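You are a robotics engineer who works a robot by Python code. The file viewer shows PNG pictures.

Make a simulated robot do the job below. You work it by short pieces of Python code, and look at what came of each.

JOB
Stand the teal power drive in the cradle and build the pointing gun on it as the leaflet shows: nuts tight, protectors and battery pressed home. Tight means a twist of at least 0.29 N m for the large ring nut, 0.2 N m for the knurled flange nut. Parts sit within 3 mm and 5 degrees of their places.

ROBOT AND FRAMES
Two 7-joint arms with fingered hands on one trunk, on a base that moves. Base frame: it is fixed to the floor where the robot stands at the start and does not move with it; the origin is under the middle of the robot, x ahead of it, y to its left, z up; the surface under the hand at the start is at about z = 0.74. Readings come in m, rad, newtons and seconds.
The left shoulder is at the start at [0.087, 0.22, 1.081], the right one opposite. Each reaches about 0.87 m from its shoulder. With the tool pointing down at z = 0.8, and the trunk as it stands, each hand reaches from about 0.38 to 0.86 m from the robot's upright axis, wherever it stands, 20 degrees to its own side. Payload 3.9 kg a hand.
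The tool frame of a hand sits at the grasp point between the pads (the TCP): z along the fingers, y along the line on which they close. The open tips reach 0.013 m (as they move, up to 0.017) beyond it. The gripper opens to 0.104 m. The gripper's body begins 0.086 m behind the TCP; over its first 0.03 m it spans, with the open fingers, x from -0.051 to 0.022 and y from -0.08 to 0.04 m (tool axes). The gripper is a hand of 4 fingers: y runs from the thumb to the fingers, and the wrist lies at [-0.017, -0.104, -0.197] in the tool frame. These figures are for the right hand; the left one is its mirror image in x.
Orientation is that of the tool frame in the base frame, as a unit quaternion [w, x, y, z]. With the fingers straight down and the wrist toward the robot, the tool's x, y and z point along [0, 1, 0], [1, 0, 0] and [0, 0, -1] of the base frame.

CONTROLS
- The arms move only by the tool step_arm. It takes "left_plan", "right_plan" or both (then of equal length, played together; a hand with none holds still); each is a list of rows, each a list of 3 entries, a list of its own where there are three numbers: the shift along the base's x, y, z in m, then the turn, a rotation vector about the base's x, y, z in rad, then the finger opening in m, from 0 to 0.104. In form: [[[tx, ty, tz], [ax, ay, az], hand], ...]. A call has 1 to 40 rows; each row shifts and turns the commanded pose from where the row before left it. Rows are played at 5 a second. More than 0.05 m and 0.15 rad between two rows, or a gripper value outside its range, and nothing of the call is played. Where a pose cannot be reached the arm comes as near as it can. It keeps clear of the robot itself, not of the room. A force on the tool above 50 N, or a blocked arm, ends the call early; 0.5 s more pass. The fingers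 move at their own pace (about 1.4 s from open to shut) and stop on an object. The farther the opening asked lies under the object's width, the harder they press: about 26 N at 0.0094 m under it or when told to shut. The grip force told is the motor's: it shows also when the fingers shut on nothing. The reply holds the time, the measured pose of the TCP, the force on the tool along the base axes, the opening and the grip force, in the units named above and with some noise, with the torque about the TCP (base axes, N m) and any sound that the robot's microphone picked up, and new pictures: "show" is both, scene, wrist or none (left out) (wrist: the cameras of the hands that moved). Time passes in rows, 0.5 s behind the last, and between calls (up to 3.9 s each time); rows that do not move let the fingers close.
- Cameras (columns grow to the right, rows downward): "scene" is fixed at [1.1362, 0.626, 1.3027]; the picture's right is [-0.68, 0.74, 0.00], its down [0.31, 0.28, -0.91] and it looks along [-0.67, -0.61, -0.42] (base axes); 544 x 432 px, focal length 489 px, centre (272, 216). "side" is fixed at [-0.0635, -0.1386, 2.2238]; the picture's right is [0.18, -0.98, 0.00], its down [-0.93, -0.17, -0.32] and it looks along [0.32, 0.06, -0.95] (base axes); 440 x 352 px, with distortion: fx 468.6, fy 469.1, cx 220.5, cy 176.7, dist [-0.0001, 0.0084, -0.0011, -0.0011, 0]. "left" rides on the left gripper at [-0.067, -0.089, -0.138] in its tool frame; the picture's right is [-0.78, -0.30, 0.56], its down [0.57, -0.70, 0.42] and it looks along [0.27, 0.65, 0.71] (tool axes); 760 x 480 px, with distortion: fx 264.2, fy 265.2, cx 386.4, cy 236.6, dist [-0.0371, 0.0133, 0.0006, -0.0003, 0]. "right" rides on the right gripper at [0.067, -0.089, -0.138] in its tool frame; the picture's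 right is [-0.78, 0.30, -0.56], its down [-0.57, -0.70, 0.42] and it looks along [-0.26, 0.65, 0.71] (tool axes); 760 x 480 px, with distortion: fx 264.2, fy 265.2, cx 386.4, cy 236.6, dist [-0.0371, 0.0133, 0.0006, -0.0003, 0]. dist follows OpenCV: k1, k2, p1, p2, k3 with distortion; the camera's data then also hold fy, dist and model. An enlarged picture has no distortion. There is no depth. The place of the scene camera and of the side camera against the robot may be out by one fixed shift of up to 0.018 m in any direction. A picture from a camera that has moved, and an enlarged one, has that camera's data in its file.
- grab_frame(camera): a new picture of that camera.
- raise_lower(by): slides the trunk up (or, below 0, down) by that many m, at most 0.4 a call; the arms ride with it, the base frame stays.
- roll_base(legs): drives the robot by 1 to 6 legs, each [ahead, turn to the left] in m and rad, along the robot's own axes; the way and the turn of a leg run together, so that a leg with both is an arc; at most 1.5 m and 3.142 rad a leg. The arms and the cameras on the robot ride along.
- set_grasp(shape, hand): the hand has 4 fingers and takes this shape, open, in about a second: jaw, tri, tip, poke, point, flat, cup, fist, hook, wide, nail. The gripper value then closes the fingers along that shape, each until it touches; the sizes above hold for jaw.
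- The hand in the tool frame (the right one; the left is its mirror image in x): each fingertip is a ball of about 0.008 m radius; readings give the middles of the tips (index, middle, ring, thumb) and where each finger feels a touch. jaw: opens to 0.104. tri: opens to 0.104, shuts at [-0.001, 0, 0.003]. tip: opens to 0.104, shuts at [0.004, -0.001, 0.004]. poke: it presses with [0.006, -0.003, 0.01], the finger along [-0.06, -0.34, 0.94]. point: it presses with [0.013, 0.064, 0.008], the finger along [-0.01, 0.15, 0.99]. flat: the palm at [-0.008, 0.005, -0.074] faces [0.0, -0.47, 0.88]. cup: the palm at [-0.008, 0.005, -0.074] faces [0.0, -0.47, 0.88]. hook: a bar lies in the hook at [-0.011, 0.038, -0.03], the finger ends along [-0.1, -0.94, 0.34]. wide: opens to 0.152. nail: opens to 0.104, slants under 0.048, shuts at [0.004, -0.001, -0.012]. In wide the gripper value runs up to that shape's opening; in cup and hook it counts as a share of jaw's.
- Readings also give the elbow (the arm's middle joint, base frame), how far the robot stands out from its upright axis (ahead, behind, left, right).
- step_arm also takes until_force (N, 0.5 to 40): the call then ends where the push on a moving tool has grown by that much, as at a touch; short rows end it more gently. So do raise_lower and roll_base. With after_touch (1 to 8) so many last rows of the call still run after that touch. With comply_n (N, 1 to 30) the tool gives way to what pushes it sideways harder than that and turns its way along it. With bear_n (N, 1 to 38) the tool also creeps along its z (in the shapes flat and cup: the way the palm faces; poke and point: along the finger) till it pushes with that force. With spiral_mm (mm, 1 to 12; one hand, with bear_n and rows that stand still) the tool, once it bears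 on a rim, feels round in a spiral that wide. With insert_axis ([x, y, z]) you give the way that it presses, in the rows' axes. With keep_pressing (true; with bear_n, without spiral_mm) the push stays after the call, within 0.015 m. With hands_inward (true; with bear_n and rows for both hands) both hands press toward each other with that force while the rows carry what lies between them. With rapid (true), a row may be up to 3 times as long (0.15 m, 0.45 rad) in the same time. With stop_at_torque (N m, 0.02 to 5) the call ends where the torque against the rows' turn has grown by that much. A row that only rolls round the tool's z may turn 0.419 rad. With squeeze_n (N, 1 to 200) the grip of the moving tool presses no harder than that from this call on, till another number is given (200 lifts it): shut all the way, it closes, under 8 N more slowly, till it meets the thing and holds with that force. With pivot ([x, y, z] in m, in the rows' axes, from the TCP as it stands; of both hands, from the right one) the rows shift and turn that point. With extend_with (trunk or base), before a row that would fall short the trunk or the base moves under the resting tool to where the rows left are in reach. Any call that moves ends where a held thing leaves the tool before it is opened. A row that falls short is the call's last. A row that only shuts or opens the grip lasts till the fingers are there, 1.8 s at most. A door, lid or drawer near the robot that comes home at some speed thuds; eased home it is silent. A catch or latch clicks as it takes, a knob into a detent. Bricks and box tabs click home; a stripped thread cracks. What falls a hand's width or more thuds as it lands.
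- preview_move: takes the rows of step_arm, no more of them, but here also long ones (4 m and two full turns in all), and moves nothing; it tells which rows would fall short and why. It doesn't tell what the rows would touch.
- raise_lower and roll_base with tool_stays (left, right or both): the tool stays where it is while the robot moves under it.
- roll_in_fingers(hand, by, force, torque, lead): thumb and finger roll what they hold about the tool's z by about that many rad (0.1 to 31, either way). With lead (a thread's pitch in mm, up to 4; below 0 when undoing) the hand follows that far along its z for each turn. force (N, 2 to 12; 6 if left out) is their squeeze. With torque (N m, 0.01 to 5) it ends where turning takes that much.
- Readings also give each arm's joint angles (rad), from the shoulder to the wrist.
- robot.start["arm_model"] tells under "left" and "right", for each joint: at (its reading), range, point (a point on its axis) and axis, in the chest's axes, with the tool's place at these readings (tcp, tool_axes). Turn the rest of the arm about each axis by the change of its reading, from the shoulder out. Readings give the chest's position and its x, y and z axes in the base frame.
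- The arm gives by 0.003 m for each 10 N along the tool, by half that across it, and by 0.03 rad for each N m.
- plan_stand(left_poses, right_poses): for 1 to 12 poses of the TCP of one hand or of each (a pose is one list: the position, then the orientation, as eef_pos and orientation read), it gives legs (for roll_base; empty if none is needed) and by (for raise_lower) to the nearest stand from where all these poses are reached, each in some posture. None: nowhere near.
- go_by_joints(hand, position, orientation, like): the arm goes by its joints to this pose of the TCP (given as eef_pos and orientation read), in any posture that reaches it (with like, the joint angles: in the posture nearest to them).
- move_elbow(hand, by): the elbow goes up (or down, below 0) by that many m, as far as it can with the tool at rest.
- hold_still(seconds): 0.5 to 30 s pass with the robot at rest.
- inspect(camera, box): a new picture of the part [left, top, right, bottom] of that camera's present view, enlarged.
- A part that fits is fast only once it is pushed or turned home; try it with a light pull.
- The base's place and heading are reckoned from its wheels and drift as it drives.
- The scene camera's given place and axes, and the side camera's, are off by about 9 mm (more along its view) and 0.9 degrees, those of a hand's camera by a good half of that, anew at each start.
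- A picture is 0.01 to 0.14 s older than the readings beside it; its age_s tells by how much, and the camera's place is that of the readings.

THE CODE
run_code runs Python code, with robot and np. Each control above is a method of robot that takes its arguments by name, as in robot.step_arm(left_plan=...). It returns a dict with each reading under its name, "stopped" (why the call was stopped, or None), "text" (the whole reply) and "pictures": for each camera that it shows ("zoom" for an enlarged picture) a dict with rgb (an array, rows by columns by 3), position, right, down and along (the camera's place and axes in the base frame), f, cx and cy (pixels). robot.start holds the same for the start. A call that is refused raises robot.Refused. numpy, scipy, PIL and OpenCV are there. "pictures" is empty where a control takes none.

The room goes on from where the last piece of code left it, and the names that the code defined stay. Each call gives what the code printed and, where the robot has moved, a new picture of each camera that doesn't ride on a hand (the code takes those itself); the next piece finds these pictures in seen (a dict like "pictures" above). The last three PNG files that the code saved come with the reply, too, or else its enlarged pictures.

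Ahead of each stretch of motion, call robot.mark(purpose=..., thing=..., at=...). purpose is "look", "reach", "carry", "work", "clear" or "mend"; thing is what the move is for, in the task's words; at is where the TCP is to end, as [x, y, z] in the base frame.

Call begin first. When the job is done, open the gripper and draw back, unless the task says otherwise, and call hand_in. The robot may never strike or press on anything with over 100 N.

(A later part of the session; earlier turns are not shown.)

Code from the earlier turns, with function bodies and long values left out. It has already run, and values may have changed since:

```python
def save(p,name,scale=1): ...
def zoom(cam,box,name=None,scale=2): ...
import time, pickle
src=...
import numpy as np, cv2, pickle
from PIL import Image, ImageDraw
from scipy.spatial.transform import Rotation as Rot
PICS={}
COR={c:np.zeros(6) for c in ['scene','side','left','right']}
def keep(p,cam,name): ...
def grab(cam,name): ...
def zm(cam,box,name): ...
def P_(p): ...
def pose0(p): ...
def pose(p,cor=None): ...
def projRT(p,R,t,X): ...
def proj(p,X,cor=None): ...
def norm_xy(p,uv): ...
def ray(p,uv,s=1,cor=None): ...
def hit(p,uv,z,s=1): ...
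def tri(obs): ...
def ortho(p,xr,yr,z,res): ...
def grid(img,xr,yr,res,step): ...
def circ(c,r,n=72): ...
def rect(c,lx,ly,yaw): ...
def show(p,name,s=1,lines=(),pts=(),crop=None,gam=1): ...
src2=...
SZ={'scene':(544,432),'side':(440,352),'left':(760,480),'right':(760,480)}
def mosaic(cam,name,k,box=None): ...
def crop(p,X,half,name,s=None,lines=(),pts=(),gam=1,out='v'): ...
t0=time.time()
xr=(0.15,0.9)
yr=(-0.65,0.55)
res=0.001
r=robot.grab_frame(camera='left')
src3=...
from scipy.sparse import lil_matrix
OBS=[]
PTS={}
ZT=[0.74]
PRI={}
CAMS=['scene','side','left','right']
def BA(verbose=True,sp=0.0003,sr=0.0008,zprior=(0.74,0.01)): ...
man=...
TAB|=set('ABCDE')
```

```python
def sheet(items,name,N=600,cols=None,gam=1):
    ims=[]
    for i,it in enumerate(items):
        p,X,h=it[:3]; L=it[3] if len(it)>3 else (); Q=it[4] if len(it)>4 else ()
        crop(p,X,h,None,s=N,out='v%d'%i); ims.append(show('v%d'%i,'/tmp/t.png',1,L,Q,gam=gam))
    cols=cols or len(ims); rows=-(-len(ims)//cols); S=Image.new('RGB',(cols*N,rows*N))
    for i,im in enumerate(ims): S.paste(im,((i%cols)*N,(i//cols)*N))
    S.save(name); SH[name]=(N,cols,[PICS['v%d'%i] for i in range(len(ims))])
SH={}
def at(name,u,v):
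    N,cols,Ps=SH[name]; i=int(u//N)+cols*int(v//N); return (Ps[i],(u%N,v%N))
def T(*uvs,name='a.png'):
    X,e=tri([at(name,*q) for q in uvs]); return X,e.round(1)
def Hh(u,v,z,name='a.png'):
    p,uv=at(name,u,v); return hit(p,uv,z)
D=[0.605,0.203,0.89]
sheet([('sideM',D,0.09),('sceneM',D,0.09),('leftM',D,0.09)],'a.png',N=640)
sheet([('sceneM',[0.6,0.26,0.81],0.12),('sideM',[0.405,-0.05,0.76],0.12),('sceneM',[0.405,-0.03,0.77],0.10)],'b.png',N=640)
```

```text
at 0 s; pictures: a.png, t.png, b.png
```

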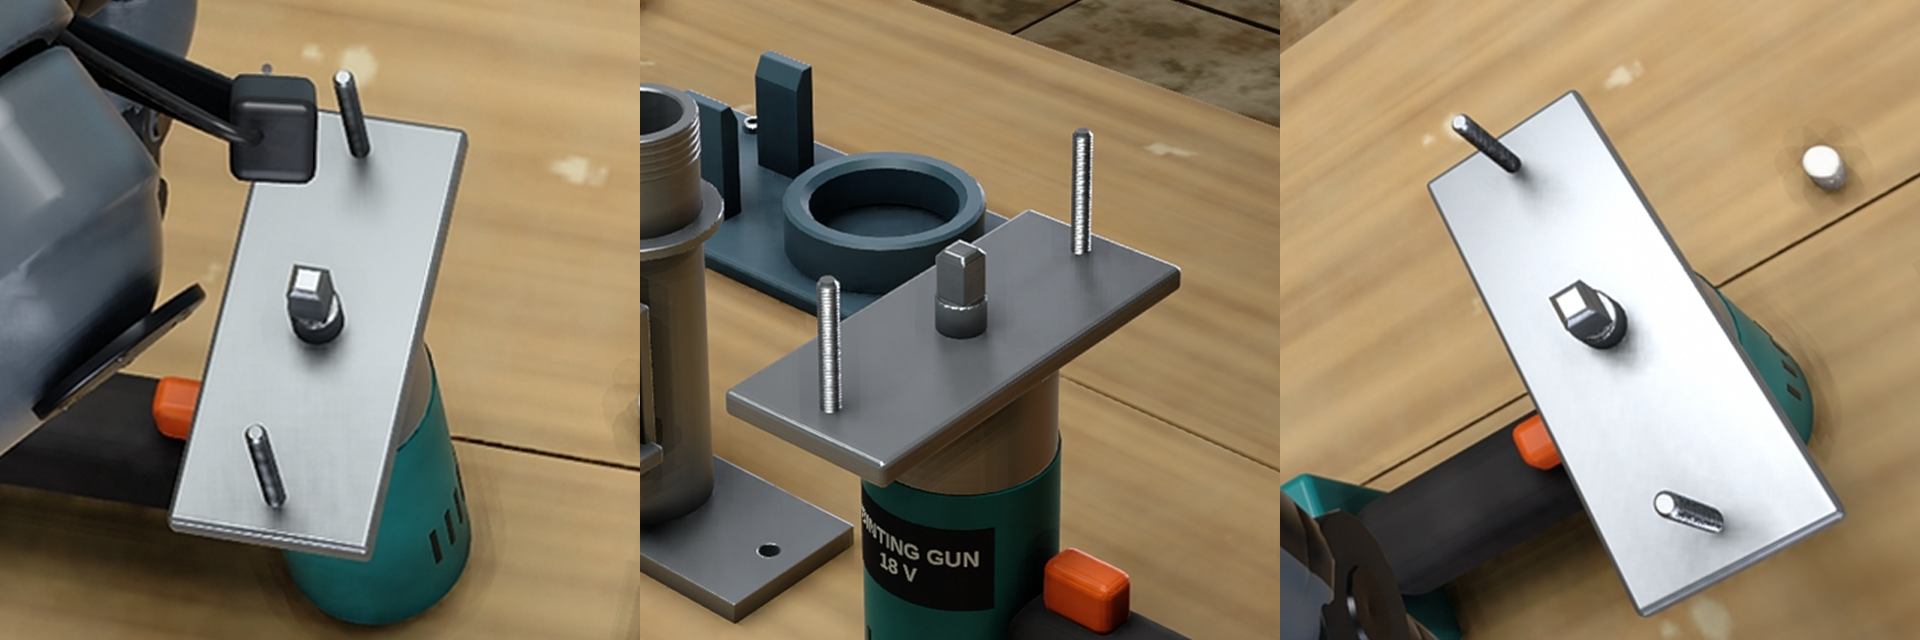

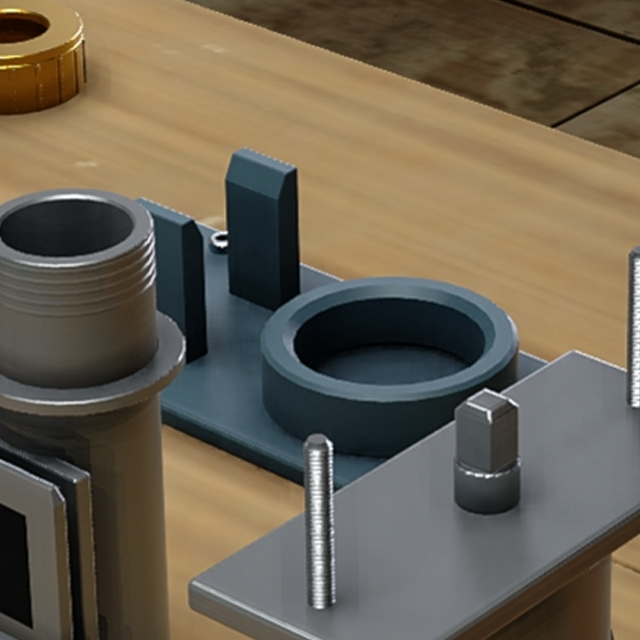

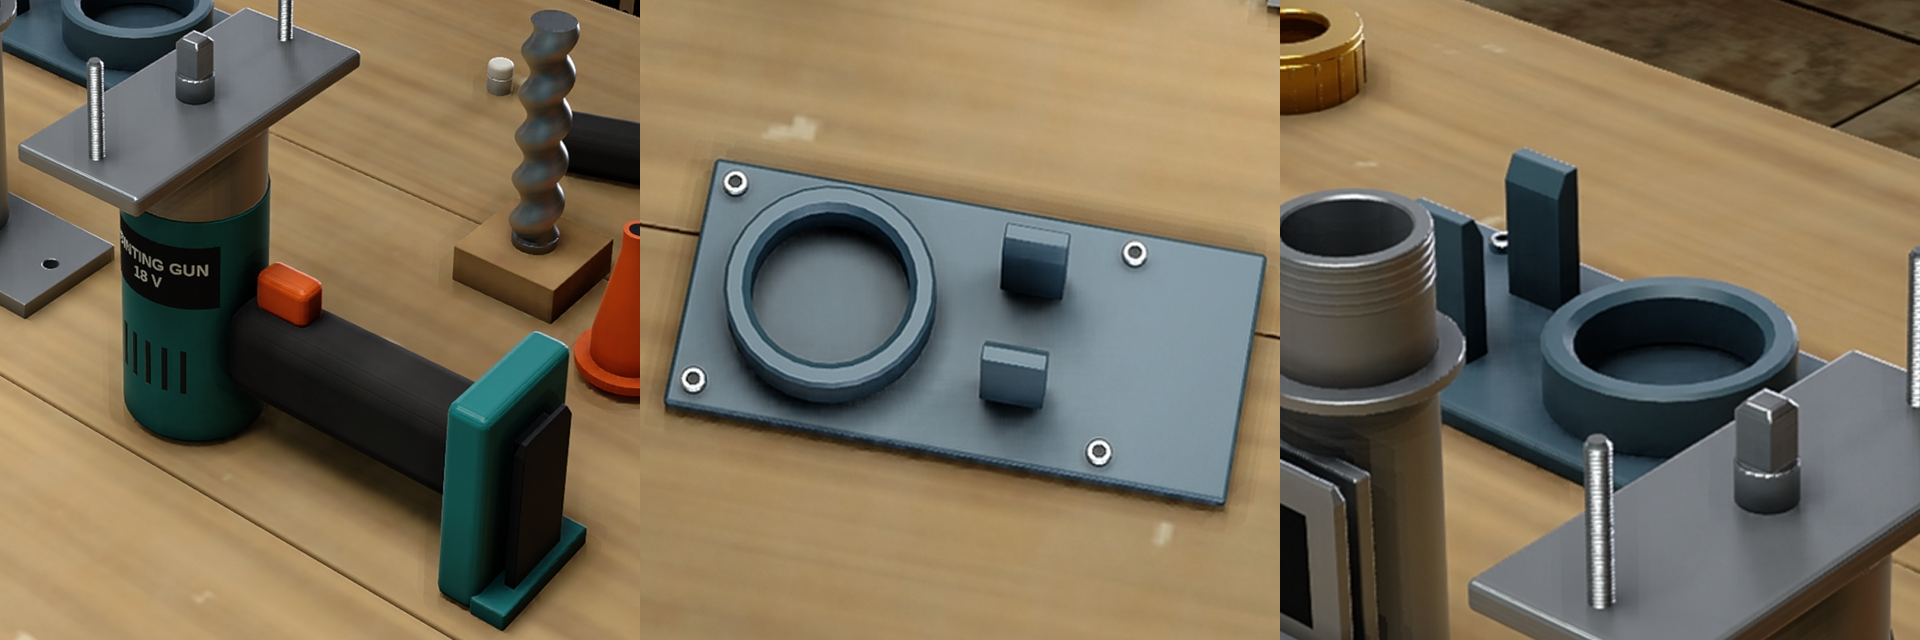

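```python
exec(src.split("def show(")[1].join(["def show(",""]).replace("im.save(name); return im","(im.save(name) if name else None); return im"))
def sheet(items,name,N=600,cols=None,gam=1):
    ims=[];Ps=[]
    for i,it in enumerate(items):
        p,X,h=it[:3]; L=it[3] if len(it)>3 else (); Q=it[4] if len(it)>4 else ()
        q=crop(p,X,h,None,s=N,out='_v'); q['src']=p; Ps.append(q); ims.append(show('_v',None,1,L,Q,gam=gam))
    cols=cols or len(ims); rows=-(-len(ims)//cols); S=Image.new('RGB',(cols*N,rows*N))
    for i,im in enumerate(ims): S.paste(im,((i%cols)*N,(i//cols)*N))
    S.save(name); SH[name]=(N,cols,Ps)
for nm,srcs in [('a.png',['sideM','sceneM','leftM']),('b.png',['sceneM','sideM','sceneM'])]:
    for q,s_ in zip(SH[nm][2],srcs): q['src']=s_
def addpt(n,*uvs,name='a.png',sig=1.0):
    ob=[]
    for q in uvs:
        P,uv=at(name,*q); S=PICS[P['src']]; k=P['f']/S['f']
        uv0=np.array([(uv[0]-P['cx'])/k+S['cx'],(uv[1]-P['cy'])/k+S['cy']])
        OBS[:]=[o for o in OBS if not(o[0]==P['src'] and o[1]==n)]
        OBS.append((P['src'],n,uv0,max(sig,1.5/k)))
    PTS[n],e=tri([(o[0],o[2]) for o in OBS if o[1]==n]); return PTS[n],e.round(1)
print(addpt('st1',(254,432),(1082,130),(1666,502)))
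print(addpt('st2',(344,77),(827,279),(1459,123)))
print(addpt('sq',(308,280),(960,245),(1573,301)))
print(addpt('c1',(466,131),(727,393),(1575,92)))
print(addpt('c2',(369,549),(1031,210),(1841,513)))
print(addpt('c3',(171,518),(1179,269),(1640,611)))
print(addpt('c4',(884,466),(1428,186)))
print(addpt('cs3',(1099,451),(1502,239),name='b.png'))
print(addpt('ring',(830,286),(1669,339),name='b.png',sig=2))
print(addpt('fk',(1017,349),(1548,158),name='b.png',sig=2))
e=BA(2)
for n in 'st1 st2 sq c1 c2 c3 c4 cs1 cs2 cs3 ring fk'.split(): print(n,PTS[n])
C=np.array([PTS[n] for n in ['c1','c2','c3','c4']]); print(C.mean(0),np.linalg.norm(C[0]-C[1]),np.linalg.norm(C[1]-C[2]))
Z=ZT[0]
for q in [(717,160),(1265,256),(1223,503),(666,404)]: print(Hh(*q,Z+0.006,'b.png'))
print('foot',Hh(503,629,Z,'b.png'),Hh(472,612,Z,'b.png'),Hh(586,541,Z,'b.png'),Hh(468,608,Z,'b.png'),Hh(440,588,Z,'b.png'))
```

```text
(array([0.5492, 0.2027, 0.928 ]), array([0.7, 0.2, 0.7]))
(array([0.6605, 0.2037, 0.9282]), array([0.3, 0. , 0.4]))
(array([0.6045, 0.2026, 0.9138]), array([0.4, 0. , 0.4]))
(array([0.6718, 0.176 , 0.8873]), array([0.8, 0.2, 0.7]))
(array([0.5384, 0.1749, 0.8875]), array([1. , 0.7, 0.3]))
(array([0.5384, 0.2305, 0.8874]), array([0.4, 0.2, 0.4]))
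(array([0.671 , 0.2321, 0.8876]), array([0., 0.]))
(array([ 0.3652, -0.1101,  0.7567]), array([0.4, 0.4]))
(array([ 0.4053, -0.0009,  0.7735]), array([0.2, 0.2]))
(array([ 0.3826, -0.0737,  0.8047]), array([1.5, 1.5]))
scene rot mrad [-0.7  6.3 21.1] mm [13.1  5.4 -4.4] sd [6.2 4.4 4.3 5.1 6.4 7.7]
side rot mrad [-0.9 -2.5  0.4] mm [-3.4 -0.6  6.8] sd [5.  5.  4.2 7.5 7.5 8.9]
left rot mrad [-6.8 -5.7 -1.4] mm [ 1.  -3.   8.2] sd [4.4 4.5 4.2 3.1 3.1 3. ]
right rot mrad [ 2.  -6.1 -0.2] mm [ 1.5  3.5 -7.7] sd [5.3 5.2 4.5 3.3 3.3 3.1]
table z 0.7463 +- 0.0046 cost 49.1 n 76
  leftM 20 med 0.43 [] [-0.1 -0.1 -0.   0.  -0.   0. ]
  rightM 9 med 0.42 [] [ 0.  -0.1 -0.   0.   0.  -0. ]
  sceneM 24 med 0.43 [] [0. 0. 0. 0. 0. 0.]
  sideM 29 med 0.50 [] [0. 0. 0. 0. 0. 0.]
st1 [0.549  0.2025 0.9276]
st2 [0.6604 0.2038 0.9279]
sq [0.6044 0.2025 0.9135]
c1 [0.6716 0.176  0.887 ]
c2 [0.5382 0.175  0.8871]
c3 [0.5382 0.2305 0.887 ]
c4 [0.6712 0.2322 0.8875]
cs1 [0.4451 0.044  0.7554]
cs2 [ 0.4452 -0.1104  0.7555]
cs3 [ 0.365  -0.1103  0.7566]
ring [ 0.405  -0.0012  0.7733]
fk [ 0.3821 -0.0737  0.8045]
[0.6048 0.2034 0.8871] 0.13348573347762338 0.05547018477826999
[0.4537 0.053  0.7523]
[ 0.453  -0.1588  0.7523]
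[ 0.3545 -0.1586  0.7523]
[0.355  0.0525 0.7523]
foot [0.6305 0.3635 0.7463] [0.6308 0.351  0.7463] [0.5739 0.3632 0.7463] [0.6301 0.3488 0.7463] [0.6284 0.336  0.7463]
at 0 s; pictures: none, as the robot has not moved
```

```python
src4='''
from scipy.spatial.transform import Slerp
R0=Rot.from_matrix(np.array([[0,1,0],[1,0,0],[0,0,-1]],float).T)
def RZ(yaw_deg): return Rot.from_euler('z',yaw_deg,degrees=True)*R0
def q2R(q): return Rot.from_quat([q[1],q[2],q[3],q[0]])
def R2q(R): x,y,z,w=R.as_quat(); return [float(w),float(x),float(y),float(z)]
AM=robot.start['arm_model']
def FK(h,q,chest=(0,0,1.0724),full=False):
    m=AM[h]; R=np.eye(3); t=np.zeros(3); P=[]; A=[]
    for i in range(7):
        a=np.array(m['axis'][i]); a/=np.linalg.norm(a); p=np.array(m['point'][i])
        P.append(R@p+t+chest); A.append(R@a)
        Ri=Rot.from_rotvec(a*(q[i]-m['at'][i])).as_matrix(); t=R@(p-Ri@p)+t; R=R@Ri
    X=R@np.array(m['tcp'])+t+chest; Rt=R@np.array(m['tool_axes']).T
    return (X,Rt,np.array(P),np.array(A)) if full else (X,Rt)
def IK(h,X,R,q0,chest=(0,0,1.0724),it=80,mid=0.0):
    rg=np.array(AM[h]['range']); q=np.array(q0,float); Rm=R.as_matrix()
    for k in range(it):
        x,Rt,P,A=FK(h,q,chest,True); e=np.concatenate([np.array(X)-x,0.3*Rot.from_matrix(Rm@Rt.T).as_rotvec()])
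        if np.linalg.norm(e)<2e-4 and (mid==0 or k>20): break
        J=np.vstack([np.cross(A,x-P).T,0.3*A.T]); W=np.ones(7)
        for _ in range(3):
            Jw=J*W; dq=W*(Jw.T@np.linalg.solve(Jw@Jw.T+1e-4*np.eye(6),e))
            b=((q<=rg[:,0]+1e-6)&(dq<0))|((q>=rg[:,1]-1e-6)&(dq>0))
            if not b.any(): break
            W[b]=0
        if mid and k<20:
            u=(q-rg.mean(1))/(rg[:,1]-rg[:,0])*2; dq+=(np.eye(7)-np.linalg.pinv(J)@J)@(-mid*u**5)
        dq*=min(1,0.4/np.abs(dq).max()); q=np.clip(q+dq,rg[:,0],rg[:,1])
    return q,np.linalg.norm(e)
def margin(h,q):
    rg=np.array(AM[h]['range']); return np.minimum(q-rg[:,0],rg[:,1]-q).min()
LAST=dict(robot.start)
CMD={h:[np.array(LAST[h+'_eef_pos']),q2R(LAST[h+'_orientation']),0.104] for h in('left','right')}
def rows_to(start,wps,v=0.045,w=0.14,smooth=True):
    """wps: list of (pos|None, Rot|None, opening|None[, v]); corners are rounded a little"""
    p,R,g=start; P=[np.array(p,float)]; Rs=[R]; G=[g]
    for wp in wps:
        p1=P[-1] if wp[0] is None else np.array(wp[0],float); R1=Rs[-1] if wp[1] is None else wp[1]; g1=G[-1] if wp[2] is None else wp[2]
        vv=wp[3] if len(wp)>3 else v; p0,Ra,g0=P[-1],Rs[-1],G[-1]; rv=(R1*Ra.inv()).as_rotvec()
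        n=max(1,int(np.ceil(max(np.linalg.norm(p1-p0)/vv,np.linalg.norm(rv)/w)-1e-6)))
        for i in range(1,n+1): P.append(p0+(p1-p0)*i/n); Rs.append(Rot.from_rotvec(rv*i/n)*Ra); G.append(g1)
    P=np.array(P)
    if smooth and len(P)>4:
        Q=P.copy(); Q[2:-2]=0.2*P[1:-3]+0.6*P[2:-2]+0.2*P[3:-1]; P=Q
    return [[(P[i]-P[i-1]).tolist(),(Rs[i]*Rs[i-1].inv()).as_rotvec().tolist(),float(G[i])] for i in range(1,len(P))],[P[-1],Rs[-1],G[-1]]
def yawof(R): y=R.apply([0,1,0]); return np.degrees(np.arctan2(y[1],y[0]))
def tiltof(R): z=R.apply([0,0,1]); return np.degrees(z[:2])
def brief(r,h):
    R=q2R(r[h+'_orientation'])
    print(h,'t',r['clock'],'pos',r[h+'_eef_pos'],'yaw %.1f'%yawof(R),'tilt',tiltof(R).round(1),'F',r[h+'_contact_force'],'T',r[h+'_wrist_torque'],'open',r[h+'_opening'],'grip',r[h+'_gripper_force'],'stop',r['stopped'])
    ex=[l for l in r['text'].split('\\n') if l and not any(l.startswith(k) for k in KNOWN)]
    if ex: print('   ',' | '.join(ex))
KNOWN=['clock','trunk travel','robot x','stands out','chest']+[h+'_'+k for h in('left','right') for k in ['eef_pos','orientation','contact_force','wrist_torque','opening','gripper_force','shape','fingertips','joint angles','elbow']]
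LOG=[]
def upd(r):
    LAST.update({k:v for k,v in r.items() if k!='pictures'}); LOG.append({k:v for k,v in r.items() if k!='pictures'}); return r
'''
open('geo.py','a').write(src4); exec(src4)
D0=np.array([0.6048,0.2034,0.884]); C0=np.array([0.4047,-0.001,0.89])
wps=[(D0+[0,0,0.09],RZ(90),None),(D0,None,None),(D0+[0,0,0.17],None,None),([0.5,0.1,1.06],RZ(0),None),([0.405,0,1.0],RZ(-90),None),(C0,None,None)]
def long_rows(start,wps): return rows_to(start,wps,v=9,w=9,smooth=False)[0]
r=robot.preview_move(left_plan=long_rows(CMD['left'],wps)); print(r['text'])
q=np.array(LAST['left_joint angles']); p,R,g=CMD['left']
rows,_=rows_to(CMD['left'],wps)
for i,rw in enumerate(rows):
    p=p+rw[0]; R=Rot.from_rotvec(rw[1])*R; q,e=IK('left',p,R,q,mid=0.1)
    if i%3==0 or i==len(rows)-1: print(i,p,round(yawof(R)),q.round(2),round(e,4),FK('left',q,full=True)[2][3].round(2))
```

```text
every row is in reach
left fingertips at the last pose, as now bent (base frame): [[0.392, -0.06, 0.886], [0.415, -0.061, 0.885], [0.439, -0.061, 0.889], [0.404, 0.059, 0.888]]
0 [0.5738 0.2053 1.0741] 7 [ 1.11  1.16 -0.54  2.06  1.14 -1.77  1.07] 0.0 [0.28 0.44 1.08]
3 [0.5823 0.2048 1.0468] 30 [ 1.59  1.33 -1.2   2.07  1.27 -1.66  1.58] 0.0 [0.26 0.44 1.17]
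6 [0.5907 0.2043 1.0195] 53 [ 1.89  1.21 -1.61  1.97  1.39 -1.7   2.  ] 0.0 [0.28 0.4  1.22]
9 [0.5992 0.2037 0.9922] 75 [ 2.02  1.02 -1.83  1.79  1.6  -1.74  2.33] 0.0 [0.3  0.35 1.24]
12 [0.6048 0.2034 0.929 ] 90 [ 1.98  0.88 -1.95  1.67  1.72 -1.7   2.57] 0.0 [0.33 0.32 1.23]
15 [0.6048 0.2034 0.969 ] 90 [ 2.05  0.89 -1.94  1.64  1.76 -1.75  2.52] 0.0 [0.32 0.31 1.25]
18 [0.5961 0.1948 1.0545] 82 [ 2.22  0.93 -1.95  1.65  1.81 -1.79  2.34] 0.0 [0.29 0.31 1.28]
21 [0.5699 0.1689 1.056 ] 60 [ 2.2   1.09 -1.82  1.92  1.65 -1.71  2.15] 0.0 [0.27 0.35 1.28]
24 [0.5437 0.1431 1.0575] 37 [ 2.12  1.23 -1.67  2.13  1.52 -1.61  1.9 ] 0.0 [0.26 0.39 1.26]
27 [0.5175 0.1172 1.059 ] 15 [ 2.01  1.34 -1.51  2.27  1.46 -1.47  1.62] 0.0 [0.24 0.42 1.24]
30 [0.4921 0.0917 1.055 ] -8 [ 1.87  1.42 -1.35  2.37  1.48 -1.3   1.3 ] 0.0 [0.23 0.44 1.22]
33 [0.4683 0.0667 1.04  ] -30 [ 1.71  1.45 -1.21  2.41  1.55 -1.13  0.94] 0.0 [0.23 0.45 1.2 ]
36 [0.4446 0.0417 1.025 ] -53 [ 1.57  1.41 -1.07  2.4   1.7  -1.03  0.53] 0.0 [0.24 0.45 1.18]
39 [0.4208 0.0167 1.01  ] -75 [ 1.42  1.29 -0.93  2.35  1.87 -1.05  0.12] 0.0 [0.27 0.44 1.15]
42 [ 0.4049 -0.0003  0.9633] -90 [ 1.25  1.15 -0.87  2.33  1.85 -1.1  -0.13] 0.0 [0.29 0.43 1.1 ]
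44 [ 0.4047 -0.001   0.89  ] -90 [ 1.1   1.11 -0.97  2.36  1.64 -1.02 -0.15] 0.0 [0.29 0.43 1.06]
at 0 s; pictures: scene, side
```

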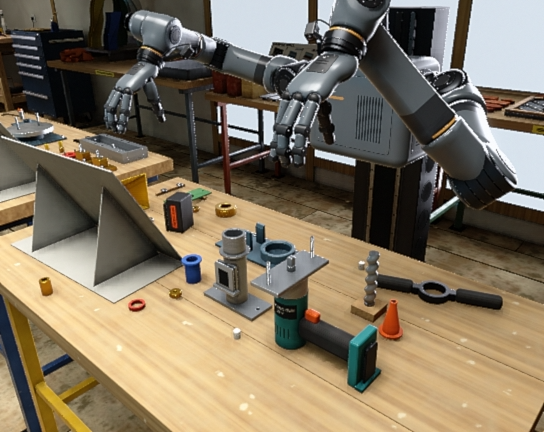

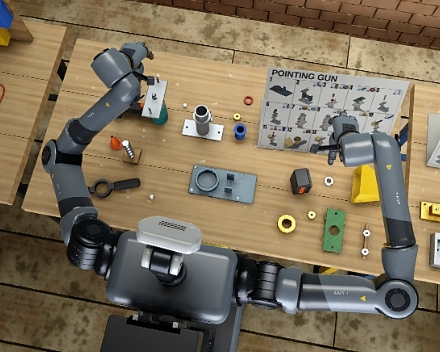

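```python
src5='''
MT={'left':np.array([-0.0672,-0.0887,-0.1376]),'right':np.array([0.0672,-0.0887,-0.1376])}
MR={h:R0.as_matrix().T@pose0(PICS[h+'0'])[0] for h in('left','right')}
def tcp_of(p):
    p=P_(p); Rc,tc=pose0(p); Rt=Rc@MR[p['cam']].T; return tc-Rt@MT[p['cam']],Rot.from_matrix(Rt)
RES={'left':[],'right':[]}
def tcp(h):
    X,R=tcp_of(grab(h,'_'+h)); return X,R
def sync(h):
    X,R=tcp(h); CMD[h][0]=X; CMD[h][1]=R; return X,R
def report(r,hs):
    upd(r)
    for h in hs:
        brief(r,h); X,R=tcp(h); RES[h].append(R.inv().apply(np.array(r[h+'_eef_pos'])-X))
        print('    cam-tcp',X,'yaw %.2f'%yawof(R),'tilt',tiltof(R).round(2),'minus cmd mm',((X-CMD[h][0])*1e3).round(1),'q',np.round(r[h+'_joint angles'],2))
def go(h,wps,v=0.045,w=0.14,smooth=True,resync=None,**kw):
    rows,end=rows_to(CMD[h],wps,v,w,smooth); return play(h,rows,end,resync,**kw)
def play(h,rows,end=None,resync=None,**kw):
    if end is None:
        p,R,g=CMD[h]
        for rw in rows: p=p+np.array(rw[0]); R=Rot.from_rotvec(rw[1])*R; g=rw[2]
        end=[p,R,g]
    for i in range(0,len(rows),40):
        r=robot.step_arm(**{h+'_plan':rows[i:i+40]},**kw)
        if r['stopped']: break
    CMD[h]=end; report(r,[h])
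    if resync or (resync is None and (r['stopped'] or 'bear_n' in kw or 'comply_n' in kw)): sync(h)
    return r
def go2(wl,wr,v=0.045,w=0.14,**kw):
    a,ea=rows_to(CMD['left'],wl,v,w); b,eb=rows_to(CMD['right'],wr,v,w); n=max(len(a),len(b))
    a+=[[[0,0,0],[0,0,0],ea[2]]]*(n-len(a)); b+=[[[0,0,0],[0,0,0],eb[2]]]*(n-len(b))
    for i in range(0,n,40):
        r=robot.step_arm(left_plan=a[i:i+40],right_plan=b[i:i+40],**kw)
        if r['stopped']: break
    CMD['left']=ea; CMD['right']=eb; report(r,['left','right'])
    if r['stopped']: sync('left'); sync('right')
    return r
def still(h,n=1,g=None): return [[[0,0,0],[0,0,0],float(CMD[h][2] if g is None else g)]]*n
def mark(purpose,thing,at): robot.mark(purpose=purpose,thing=thing,at=[round(float(a),4) for a in at])
def prev(h,wps): print(robot.preview_move(**{h+'_plan':rows_to(CMD[h],wps,9,9,False)[0]})['text'])
'''
open('geo.py','a').write(src5); exec(src5)
sync('left'); sync('right'); print(CMD)
mark('reach','teal power drive',D0)
r=go('left',[(D0+[0,0,0.075],RZ(90.4),0.09)])
p=mosaic('left','L1',2); show('L1','a.png',0.9,lines=[rect([0.6048,0.2034,0.887],0.134,0.056,0.008)],pts=[PTS['st1'],PTS['st2'],PTS['sq']])
```

```text
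{'left': [array([0.5702, 0.2056, 1.0828]), Rotation.from_matrix(array([[ 0.,  1.,  0.],
                            [ 1., -0., -0.],
                            [-0.,  0., -1.]])), 0.104], 'right': [array([ 0.4963, -0.3487,  1.02  ]), Rotation.from_matrix(array([[-0.,  1., -0.],
                            [ 1.,  0.,  0.],
                            [ 0., -0., -1.]])), 0.104]}
left t 2.9 pos [0.6057, 0.2025, 0.9606] yaw 90.9 tilt [-0.   0.2] F [-0.6, -0.3, -0.3] T [-0.02, 0.0, 0.01] open 0.091 grip 0.0 stop None
    left joints allow a turn about the tool's z of: [4.363, -1.047]
    cam-tcp [0.6053 0.2031 0.9604] yaw 90.81 tilt [-0.11  0.13] minus cmd mm [ 0.5 -0.3  1.4] q [ 1.69  0.93 -1.49  1.65  1.49 -2.01  2.56]
at 3 s; pictures: scene, side, a.png
```

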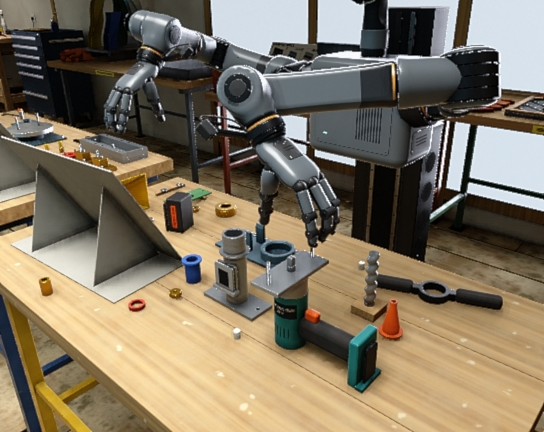

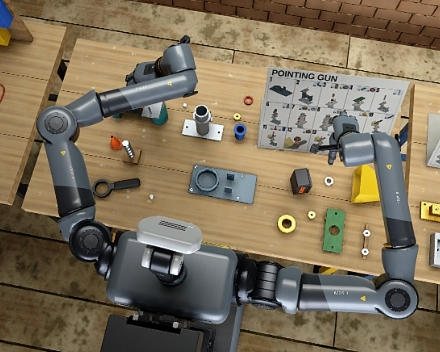

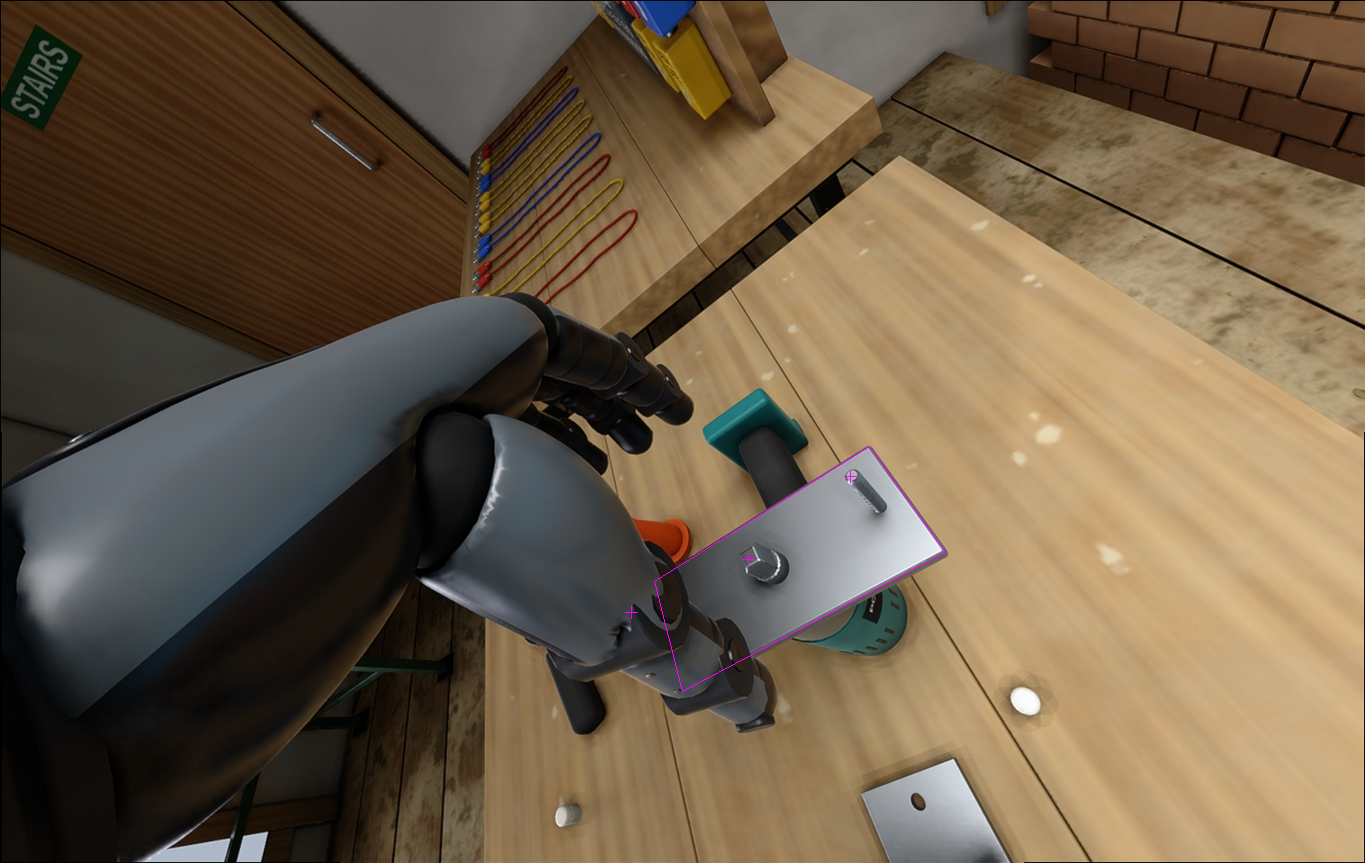

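```python
src6='''
FEAT={}
FR=0.0004; FH=0.012
def opatch(p,c,half,z=None,res=FR):
    n=int(round(half/res)); h=(n+0.5)*res
    P=P_(p); R,t=pose(P); cc=(np.array([c[0],c[1],ZT[0]])-t)@R; k=P['f']/max(cc[2],0.01)*res
    ss=2 if k>1.2 else 1
    im=ortho(P,(c[0]-h+1e-9,c[0]+h),(c[1]-h+1e-9,c[1]+h),ZT[0] if z is None else z,res/ss)
    return cv2.resize(im,(2*n+1,2*n+1),interpolation=cv2.INTER_AREA)
def woodmask(im):
    h=cv2.cvtColor(im,cv2.COLOR_RGB2HSV); return (h[...,0]>9)&(h[...,0]<28)&(h[...,1]>25)&(h[...,1]<160)&(h[...,2]>95)
def fimg(im):
    g=im.astype('f4'); g=np.log(g[...,2]+5); return cv2.GaussianBlur(g,(0,0),1.2)-cv2.GaussianBlur(g,(0,0),14)
def seed(p,nmax=80,q=0.04):
    xr=(0.21,0.85); yr=(-0.6,0.6); res=0.001; im=ortho(p,xr,yr,ZT[0],res)
    m=cv2.erode(woodmask(im).astype('u1'),np.ones((3,3),'u1')); m=(cv2.blur(m.astype('f4'),(29,29))>0.999).astype('u1')
    g=np.log(im[...,2].astype('f4')+5); g=cv2.GaussianBlur(g,(0,0),1.0)
    c=cv2.goodFeaturesToTrack(g,nmax,q,18,mask=m,blockSize=11); n=0
    for u,v in (c[:,0] if c is not None else []):
        X=np.array([xr[1]-(v+0.5)*res,yr[1]-(u+0.5)*res,ZT[0]])
        if any(np.linalg.norm(PTS[f][:2]-X[:2])<0.015 for f in FEAT): continue
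        nme='f%d'%len(FEAT); PTS[nme]=X; FEAT[nme]=(p,proj(p,X)[0]); n+=1
    return n
def match(p,sr=0.006,thr=0.8):
    P=PICS[p]; R,t=pose(P); Hh_,W=P['rgb'].shape[:2]; n=0; offs=[]
    OBS[:]=[o for o in OBS if not(o[0]==p and o[1] in FEAT and FEAT[o[1]][0]!=p)]
    for f,(ref,uv0) in FEAT.items():
        if ref==p: continue
        X=hit(ref,uv0,ZT[0]); c=(X-t)@R
        if c[2]<0.05: continue
        u,v=proj(P,X)[0]
        if not(15<u<W-15 and 15<v<Hh_-15): continue
        B=opatch(P,X,FH+sr); k=int(round(sr/FR))
        if woodmask(B[k:-k,k:-k]).mean()<0.98: continue
        A=fimg(opatch(ref,X,FH+sr))[k:-k,k:-k]; S=cv2.matchTemplate(fimg(B),A,cv2.TM_CCOEFF_NORMED); i,j=np.unravel_index(S.argmax(),S.shape)
        if S[i,j]<thr or min(i,j)<3 or max(i,j)>S.shape[0]-4: continue
        if min(2*S[i,j]-S[i-3,j]-S[i+3,j],2*S[i,j]-S[i,j-3]-S[i,j+3])<0.05: continue
        di=0.5*(S[i-1,j]-S[i+1,j])/(S[i-1,j]-2*S[i,j]+S[i+1,j]); dj=0.5*(S[i,j-1]-S[i,j+1])/(S[i,j-1]-2*S[i,j]+S[i,j+1])
        Y=X+[-(i+di-k)*FR,-(j+dj-k)*FR,0]; offs.append(Y-X)
        OBS.append((p,f,proj(P,Y)[0],max(0.5,0.00025*P['f']/c[2]))); TAB.add(f); n+=1
        if not any(o[0]==ref and o[1]==f for o in OBS):
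            Rr,tr=pose(ref); OBS.append((ref,f,uv0,max(0.4,0.0002*PICS[ref]['f']/((X-tr)@Rr)[2]))); PTS[f]=X
    if offs: print(p,'matched',n,'median off mm',(np.median(offs,0)*1e3).round(2),'sd',(np.std(offs,0)*1e3).round(2))
    else: print(p,'no match')
    return n
'''
open('geo.py','a').write(src6); exec(src6)
mosaic('side','sideM1',6,[40,40,200,200])
for p in ['leftM','L1','sideM','rightM','sceneM']: print(p,seed(p))
for p in ['leftM','L1','sideM','rightM','sceneM','sideM1']: match(p)
e=BA(2)
sheet([('L1',[0.635,0.2034,0.9],0.05,[rect([0.6048,0.2034,0.887],0.134,0.056,0.008)]),('L1',[0.584,0.11,0.75],0.06)],'a.png',N=700)
```

```text
leftM 18
L1 22
sideM 24
rightM 10
sceneM 22
leftM matched 2 median off mm [2.85 0.77 0.  ] sd [1.44 1.18 0.  ]
L1 matched 4 median off mm [-3.37  0.14  0.  ] sd [0.83 0.69 0.  ]
sideM matched 22 median off mm [-0.51 -0.54  0.  ] sd [1.69 0.86 0.  ]
rightM matched 8 median off mm [ 1.3  -0.11  0.  ] sd [1.83 1.01 0.  ]
sceneM matched 18 median off mm [ 0.95 -0.43  0.  ] sd [1.27 1.54 0.  ]
sideM1 matched 22 median off mm [ 0.04 -0.09  0.  ] sd [0.97 0.61 0.  ]
scene rot mrad [ 1.3  5.1 20. ] mm [14.8  9.2 -7.3] sd [0.4 3.3 1.5 2.6 2.5 2.7]
side rot mrad [-3.6  2.5 -1. ] mm [-10.   -1.8   1.2] sd [1.  1.5 3.4 3.1 2.3 4.9]
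left rot mrad [-10.9   0.9  -5.5] mm [ 0.2 -1.7 10.6] sd [2.2 1.8 2.6 1.6 1.3 1.9]
right rot mrad [-3.4 -7.1 -1.8] mm [ 4.1  4.2 -9.2] sd [2.7 2.7 2.8 2.3 2.1 2.4]
table z 0.7420 +- 0.0030 cost 92.9 n 228
  L1 21 med 0.18 [] [ 0.3  0.1  0.2 -0.  -0.  -0.1]
  leftM 36 med 0.27 [] [-0.4 -0.1 -0.2  0.   0.   0.1]
  rightM 20 med 0.35 [] [-0.  -0.1 -0.   0.   0.  -0.1]
  sceneM 43 med 0.20 [] [0. 0. 0. 0. 0. 0.]
  sideM 65 med 0.32 [('f66', np.float64(6.6))] [0. 0. 0. 0. 0. 0.]
  sideM1 22 med 0.27 [] [0. 0. 0. 0. 0. 0.]
at 3 s; pictures: a.png
```

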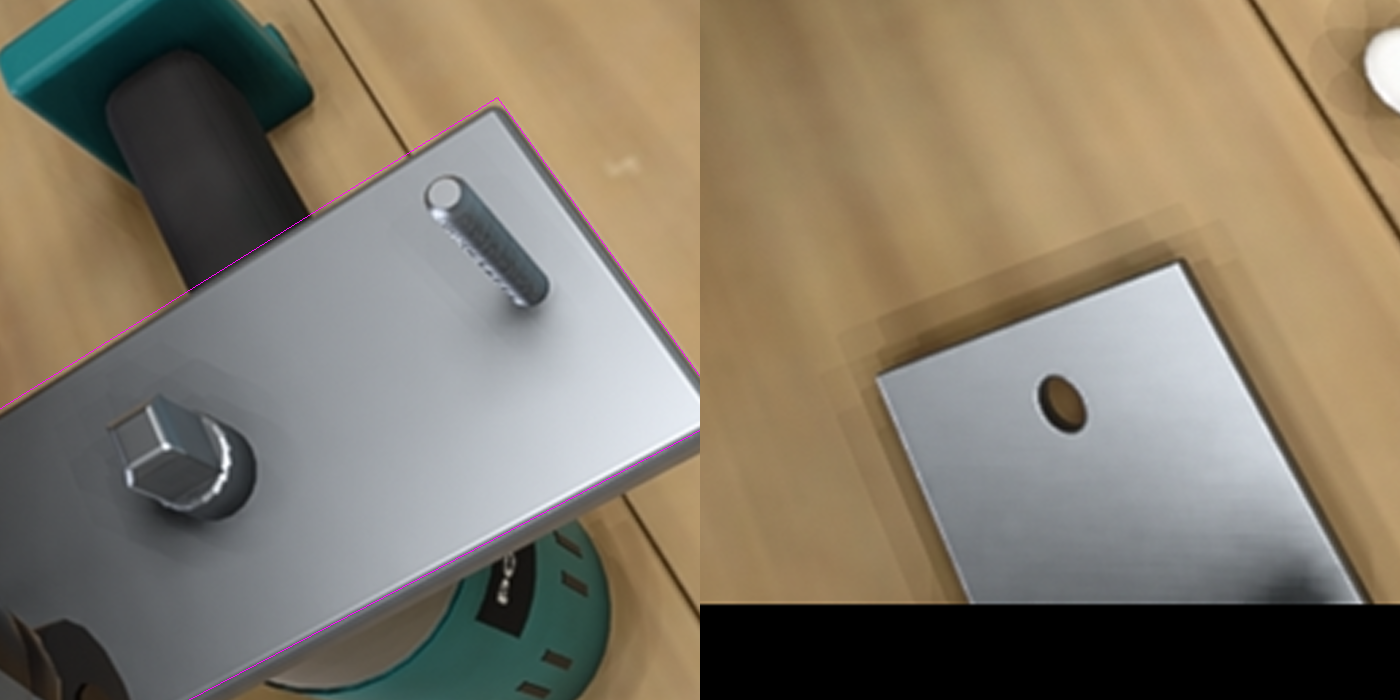

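```python
src3=src3.replace("S={'scene':[.012]*3+[.014]*3,'side':[.012]*3+[.014]*3,'left':[.007]*3+[.004]*3,'right':[.007]*3+[.004]*3}","S={'scene':[.012]*3+[.014,.014,.02],'side':[.012]*3+[.014,.014,.02],'left':[.007]*3+[.004,.004,.009],'right':[.007]*3+[.004,.004,.009]}")
exec(src3.replace("OBS=[]; PTS={}; TAB=set(); ZT=[0.74]; PRI={}",""))
print(addpt('st2',(444,193)),addpt('sq',(138,436)),addpt('hh1',(1062,403)))
for k in range(2):
    for p in ['leftM','L1','sideM','rightM','sceneM','sideM1']: match(p,thr=0.72)
    e=BA(2 if k else 0)
for n in 'st1 st2 sq c1 c2 c3 c4 cs1 cs2 cs3 ring fk hh1 hh2'.split(): print(n,PTS[n])
C=np.array([PTS[n] for n in ['c1','c2','c3','c4']]); print(C.mean(0))
```

```text
(array([0.6596, 0.2043, 0.9247]), array([0.4, 0.2, 0.5, 0.3])) (array([0.6035, 0.2032, 0.9103]), array([0.4, 0.3, 0.4, 0.7])) (array([0.582 , 0.1033, 0.7501]), array([0.2, 0.3, 0.3, 0.1]))
leftM matched 2 median off mm [0.01 0.08 0.  ] sd [0.16 0.02 0.  ]
L1 matched 5 median off mm [-0.14 -0.03  0.  ] sd [0.1  0.15 0.  ]
sideM matched 22 median off mm [-0.03 -0.01  0.  ] sd [0.11 0.4  0.  ]
rightM matched 8 median off mm [-0.09 -0.04  0.  ] sd [0.18 0.27 0.  ]
sceneM matched 19 median off mm [-0.01 -0.05  0.  ] sd [0.12 0.12 0.  ]
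sideM1 matched 21 median off mm [-0.    0.11  0.  ] sd [0.07 0.22 0.  ]
leftM matched 2 median off mm [-0.01  0.07  0.  ] sd [0.08 0.08 0.  ]
L1 matched 5 median off mm [-0.15  0.02  0.  ] sd [0.06 0.13 0.  ]
sideM matched 21 median off mm [-0.03  0.01  0.  ] sd [0.1  0.42 0.  ]
rightM matched 8 median off mm [-0.09 -0.02  0.  ] sd [0.19 0.26 0.  ]
sceneM matched 19 median off mm [ 0.   -0.02  0.  ] sd [0.09 0.1  0.  ]
sideM1 matched 21 median off mm [-0.    0.05  0.  ] sd [0.07 0.2  0.  ]
scene rot mrad [ 1.3  6.9 20.9] mm [13.7  9.2 -6.7] sd [0.4 3.5 1.6 2.7 3.2 2.9]
side rot mrad [-3.9  3.5  0.8] mm [-12.3  -2.    2. ] sd [0.9 1.6 3.6 3.2 2.3 5.6]
left rot mrad [-9.7  2.1 -4.2] mm [-0.2 -1.3 10.9] sd [2.3 1.8 2.8 2.  1.5 2.5]
right rot mrad [-4.5 -5.4 -0.8] mm [  2.7   4.3 -10.4] sd [2.7 2.8 2.9 2.5 2.2 3.1]
table z 0.7421 +- 0.0036 cost 82.2 n 234
  L1 25 med 0.14 [] [ 0.5 -0.   0.1 -0.  -0.  -0.1]
  leftM 36 med 0.29 [] [-0.6  0.  -0.2  0.   0.   0.1]
  rightM 20 med 0.39 [] [-0.1 -0.1 -0.   0.   0.  -0. ]
  sceneM 44 med 0.25 [] [0. 0. 0. 0. 0. 0.]
  sideM 64 med 0.33 [('f66', np.float64(6.4))] [0. 0. 0. 0. 0. 0.]
  sideM1 21 med 0.30 [] [0. 0. 0. 0. 0. 0.]
st1 [0.5478 0.2033 0.9249]
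st2 [0.6593 0.2044 0.9247]
sq [0.6034 0.2033 0.9104]
c1 [0.6705 0.1764 0.8836]
c2 [0.5369 0.1756 0.8842]
c3 [0.5369 0.2311 0.8839]
c4 [0.6698 0.2327 0.8838]
cs1 [0.443  0.0434 0.7527]
cs2 [ 0.442  -0.1116  0.7552]
cs3 [ 0.3624 -0.1112  0.7537]
ring [ 0.4027 -0.0016  0.7703]
fk [ 0.3797 -0.0742  0.8018]
hh1 [0.5816 0.1035 0.7504]
hh2 [ 0.5813 -0.0084  0.7498]
[0.6035 0.2039 0.8839]
at 3 s; pictures: none, as the robot has not moved
```

```python
def tips(h,X=None,R=None):
    if X is None: X,R=tcp(h)
    return X+R.apply(np.array(LAST[h+'_fingertips']))
def ball(p,c,r=0.008):
    R,t=pose(p); d=(np.array(c)-t); d/=np.linalg.norm(d); a=np.cross(d,[0,0,1.]); a/=np.linalg.norm(a); b=np.cross(d,a)
    th=np.linspace(0,2*np.pi,40)[:,None]; return c+r*(np.cos(th)*a+np.sin(th)*b)
def look(cam,X,half,name,kmax=6):
    """enlarged picture round the world point X"""
    p=grab(cam,'_t'); R,t=pose(p); c=(np.array(X)-t)@R; u,v=proj(p,X)[0]; W,H=SZ[cam]
    h=max(half*p['f']/c[2],H/kmax/2); w=h*W/H
    u=np.clip(u,w,W-w) if w<W/2 else W/2; v=np.clip(v,h,H-h) if h<H/2 else H/2
    return zm(cam,[max(0,u-w),max(0,v-h),min(W,u+w),min(H,v+h)],name)
tl=tips('left'); tr=tips('right'); print(LAST['left_fingertips'])
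look('scene',tl.mean(0),0.08,'s1'); look('scene',tr.mean(0),0.08,'s2')
sheet([('s1',tl.mean(0)+[0,-0.01,0],0.07,[ball('s1',c) for c in tl]),('s2',tr.mean(0),0.08,[ball('s2',c) for c in tr]),('L1',tl.mean(0)-[0,0.02,0],0.06,[ball('L1',c) for c in tl])],'a.png',N=640,gam=0.6)
```

```text
[[-0.0122, 0.0522, 0.0039], [0.0119, 0.0535, 0.0039], [0.0348, 0.0531, 0.0001], [-0.0003, -0.0547, 0.0035]]
at 3 s; pictures: a.png
```

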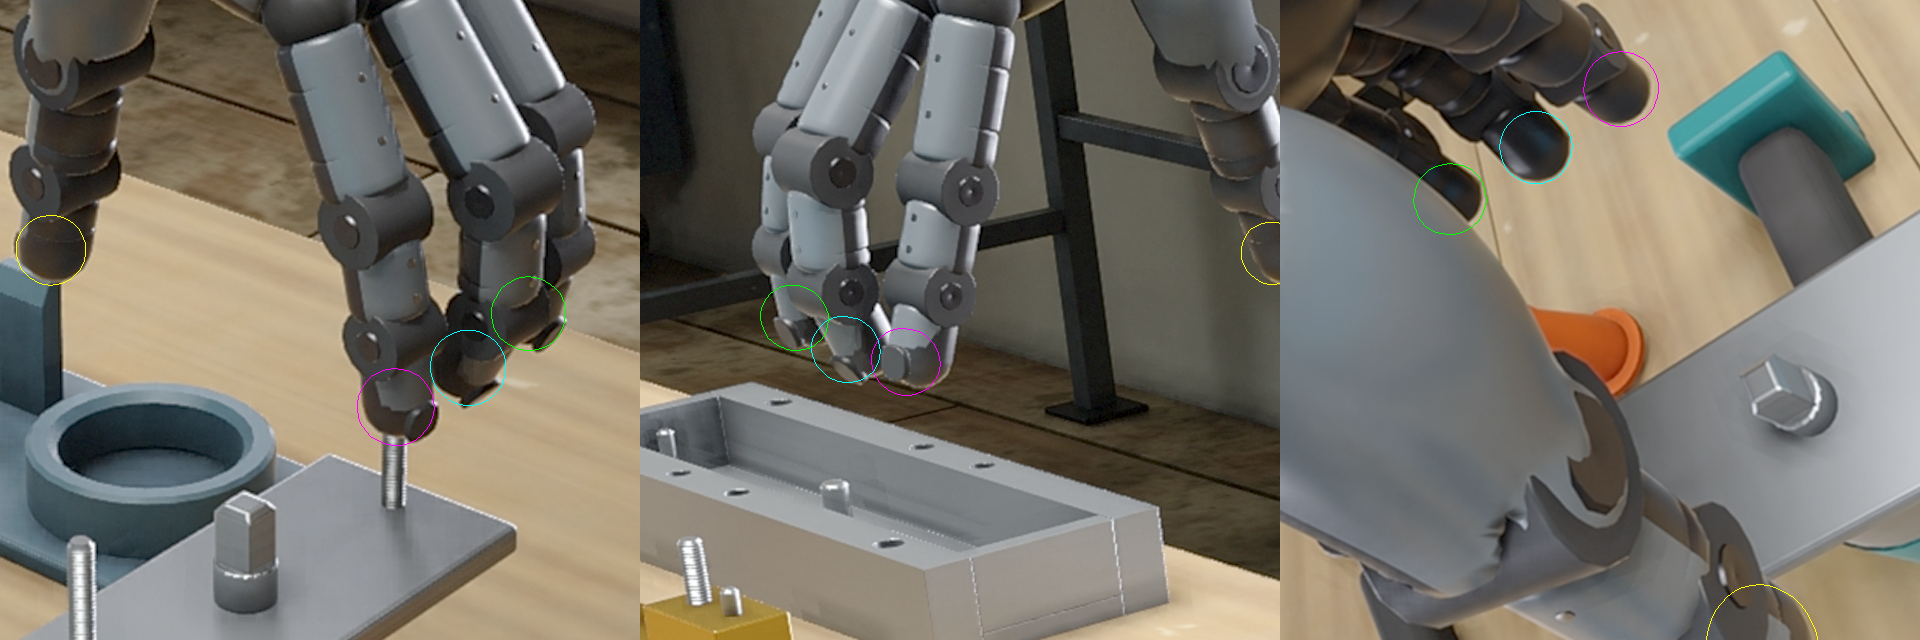

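```python
ZP=(0.740,0.0008)
e=BA(1,zprior=ZP)
for n in 'st1 st2 sq c1 c2 c3 c4 cs1 cs2 cs3 ring'.split(): print(n,PTS[n])
DC=np.array([PTS[n] for n in ['c1','c2','c3','c4']]).mean(0); print(DC)
G=np.array([DC[0]+0.002,DC[1],DC[2]+0.001])
mark('reach','teal power drive',G)
r=go('left',[(G+[0,0,0.015],RZ(90.4),0.075),(G,None,0.075,0.015)],v=0.03,smooth=False)
print(tips('left'),r['left_fingertips'])
```

```text
scene rot mrad [ 1.3  6.6 20.8] mm [13.9 10.9 -6.5] sd [0.4 3.5 1.6 2.7 1.1 2.9]
side rot mrad [-3.9  3.4  0.5] mm [-11.9  -1.3   2.8] sd [0.9 1.6 3.6 3.2 1.9 5.4]
left rot mrad [-9.9  2.  -4.4] mm [ 0.9 -0.6 12.1] sd [2.2 1.8 2.8 0.8 0.8 1.4]
right rot mrad [-4.4 -5.7 -1. ] mm [ 2.1  5.2 -9. ] sd [2.7 2.8 2.9 2.3 1.5 2. ]
table z 0.7401 +- 0.0008 cost 82.5 n 234
st1 [0.5478 0.2033 0.923 ]
st2 [0.6594 0.2044 0.9229]
sq [0.6034 0.2033 0.9085]
c1 [0.6706 0.1764 0.8816]
c2 [0.5369 0.1755 0.8823]
c3 [0.5368 0.2311 0.882 ]
c4 [0.6699 0.2327 0.8819]
cs1 [0.4429 0.0432 0.7507]
cs2 [ 0.442  -0.1119  0.7532]
cs3 [ 0.3624 -0.1115  0.7517]
ring [ 0.4027 -0.0018  0.7683]
[0.6035 0.2039 0.882 ]
left t 4.2 pos [0.6056, 0.2044, 0.8832] yaw 90.5 tilt [-0.1  0.1] F [0.4, -0.5, 0.0] T [0.0, 0.03, 0.02] open 0.0748 grip 0.0 stop None
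    left joints allow a turn about the tool's z of: [5.236, -0.524]
    cam-tcp [0.6064 0.2056 0.8818] yaw 90.56 tilt [-0.08  0.16] minus cmd mm [ 0.9  1.7 -1.1] q [ 1.73  0.89 -1.74  1.66  1.53 -1.79  2.63]
[[0.6166 0.2504 0.8785]
 [0.5954 0.2517 0.8782]
 [0.5724 0.2521 0.8819]
 [0.6069 0.1594 0.8787]] [[-0.0106, 0.0447, 0.0034], [0.0106, 0.0462, 0.0038], [0.0336, 0.0468, 0.0001], [0.0, -0.0462, 0.003]]
at 4 s; pictures: scene, side
```

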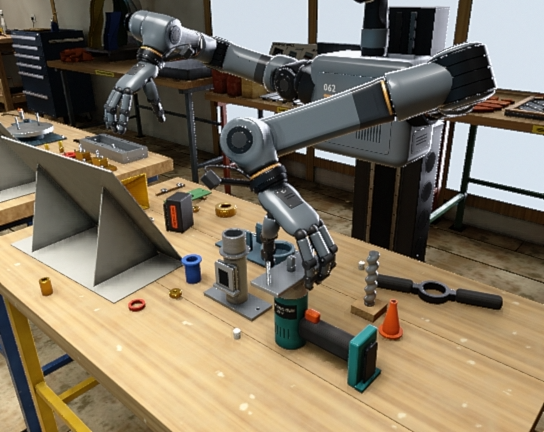

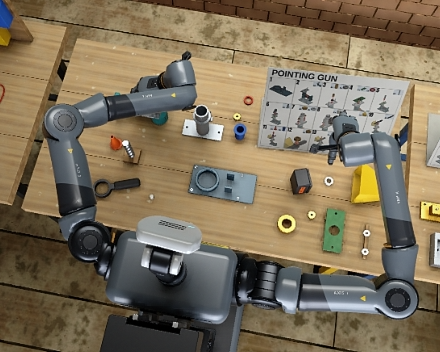

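```python
print(PICS['L1']['spread'],tcp_of('L1')[0])
for i in range(3): X,R=tcp('left'); print(X,yawof(R),PICS['_left']['age_s'])
print(CMD['left'][0])
look('scene',G,0.06,'s1'); mosaic('left','L2',2)
tl=tips('left')
sheet([('s1',G,0.07,[ball('s1',c) for c in tl]),('L2',G,0.07,[ball('L2',c) for c in tl]+[rect(DC,0.134,0.056,0.008)])],'a.png',N=640,gam=0.7)
```

```text
[0. 0. 0.] [0.6053 0.2031 0.9604]
[0.6064 0.2056 0.8818] 90.56431537647096 0.035
[0.6064 0.2056 0.8818] 90.56431537647096 0.035
[0.6064 0.2056 0.8818] 90.56431537647096 0.035
[0.6055 0.2039 0.883 ]
at 4 s; pictures: a.png
```

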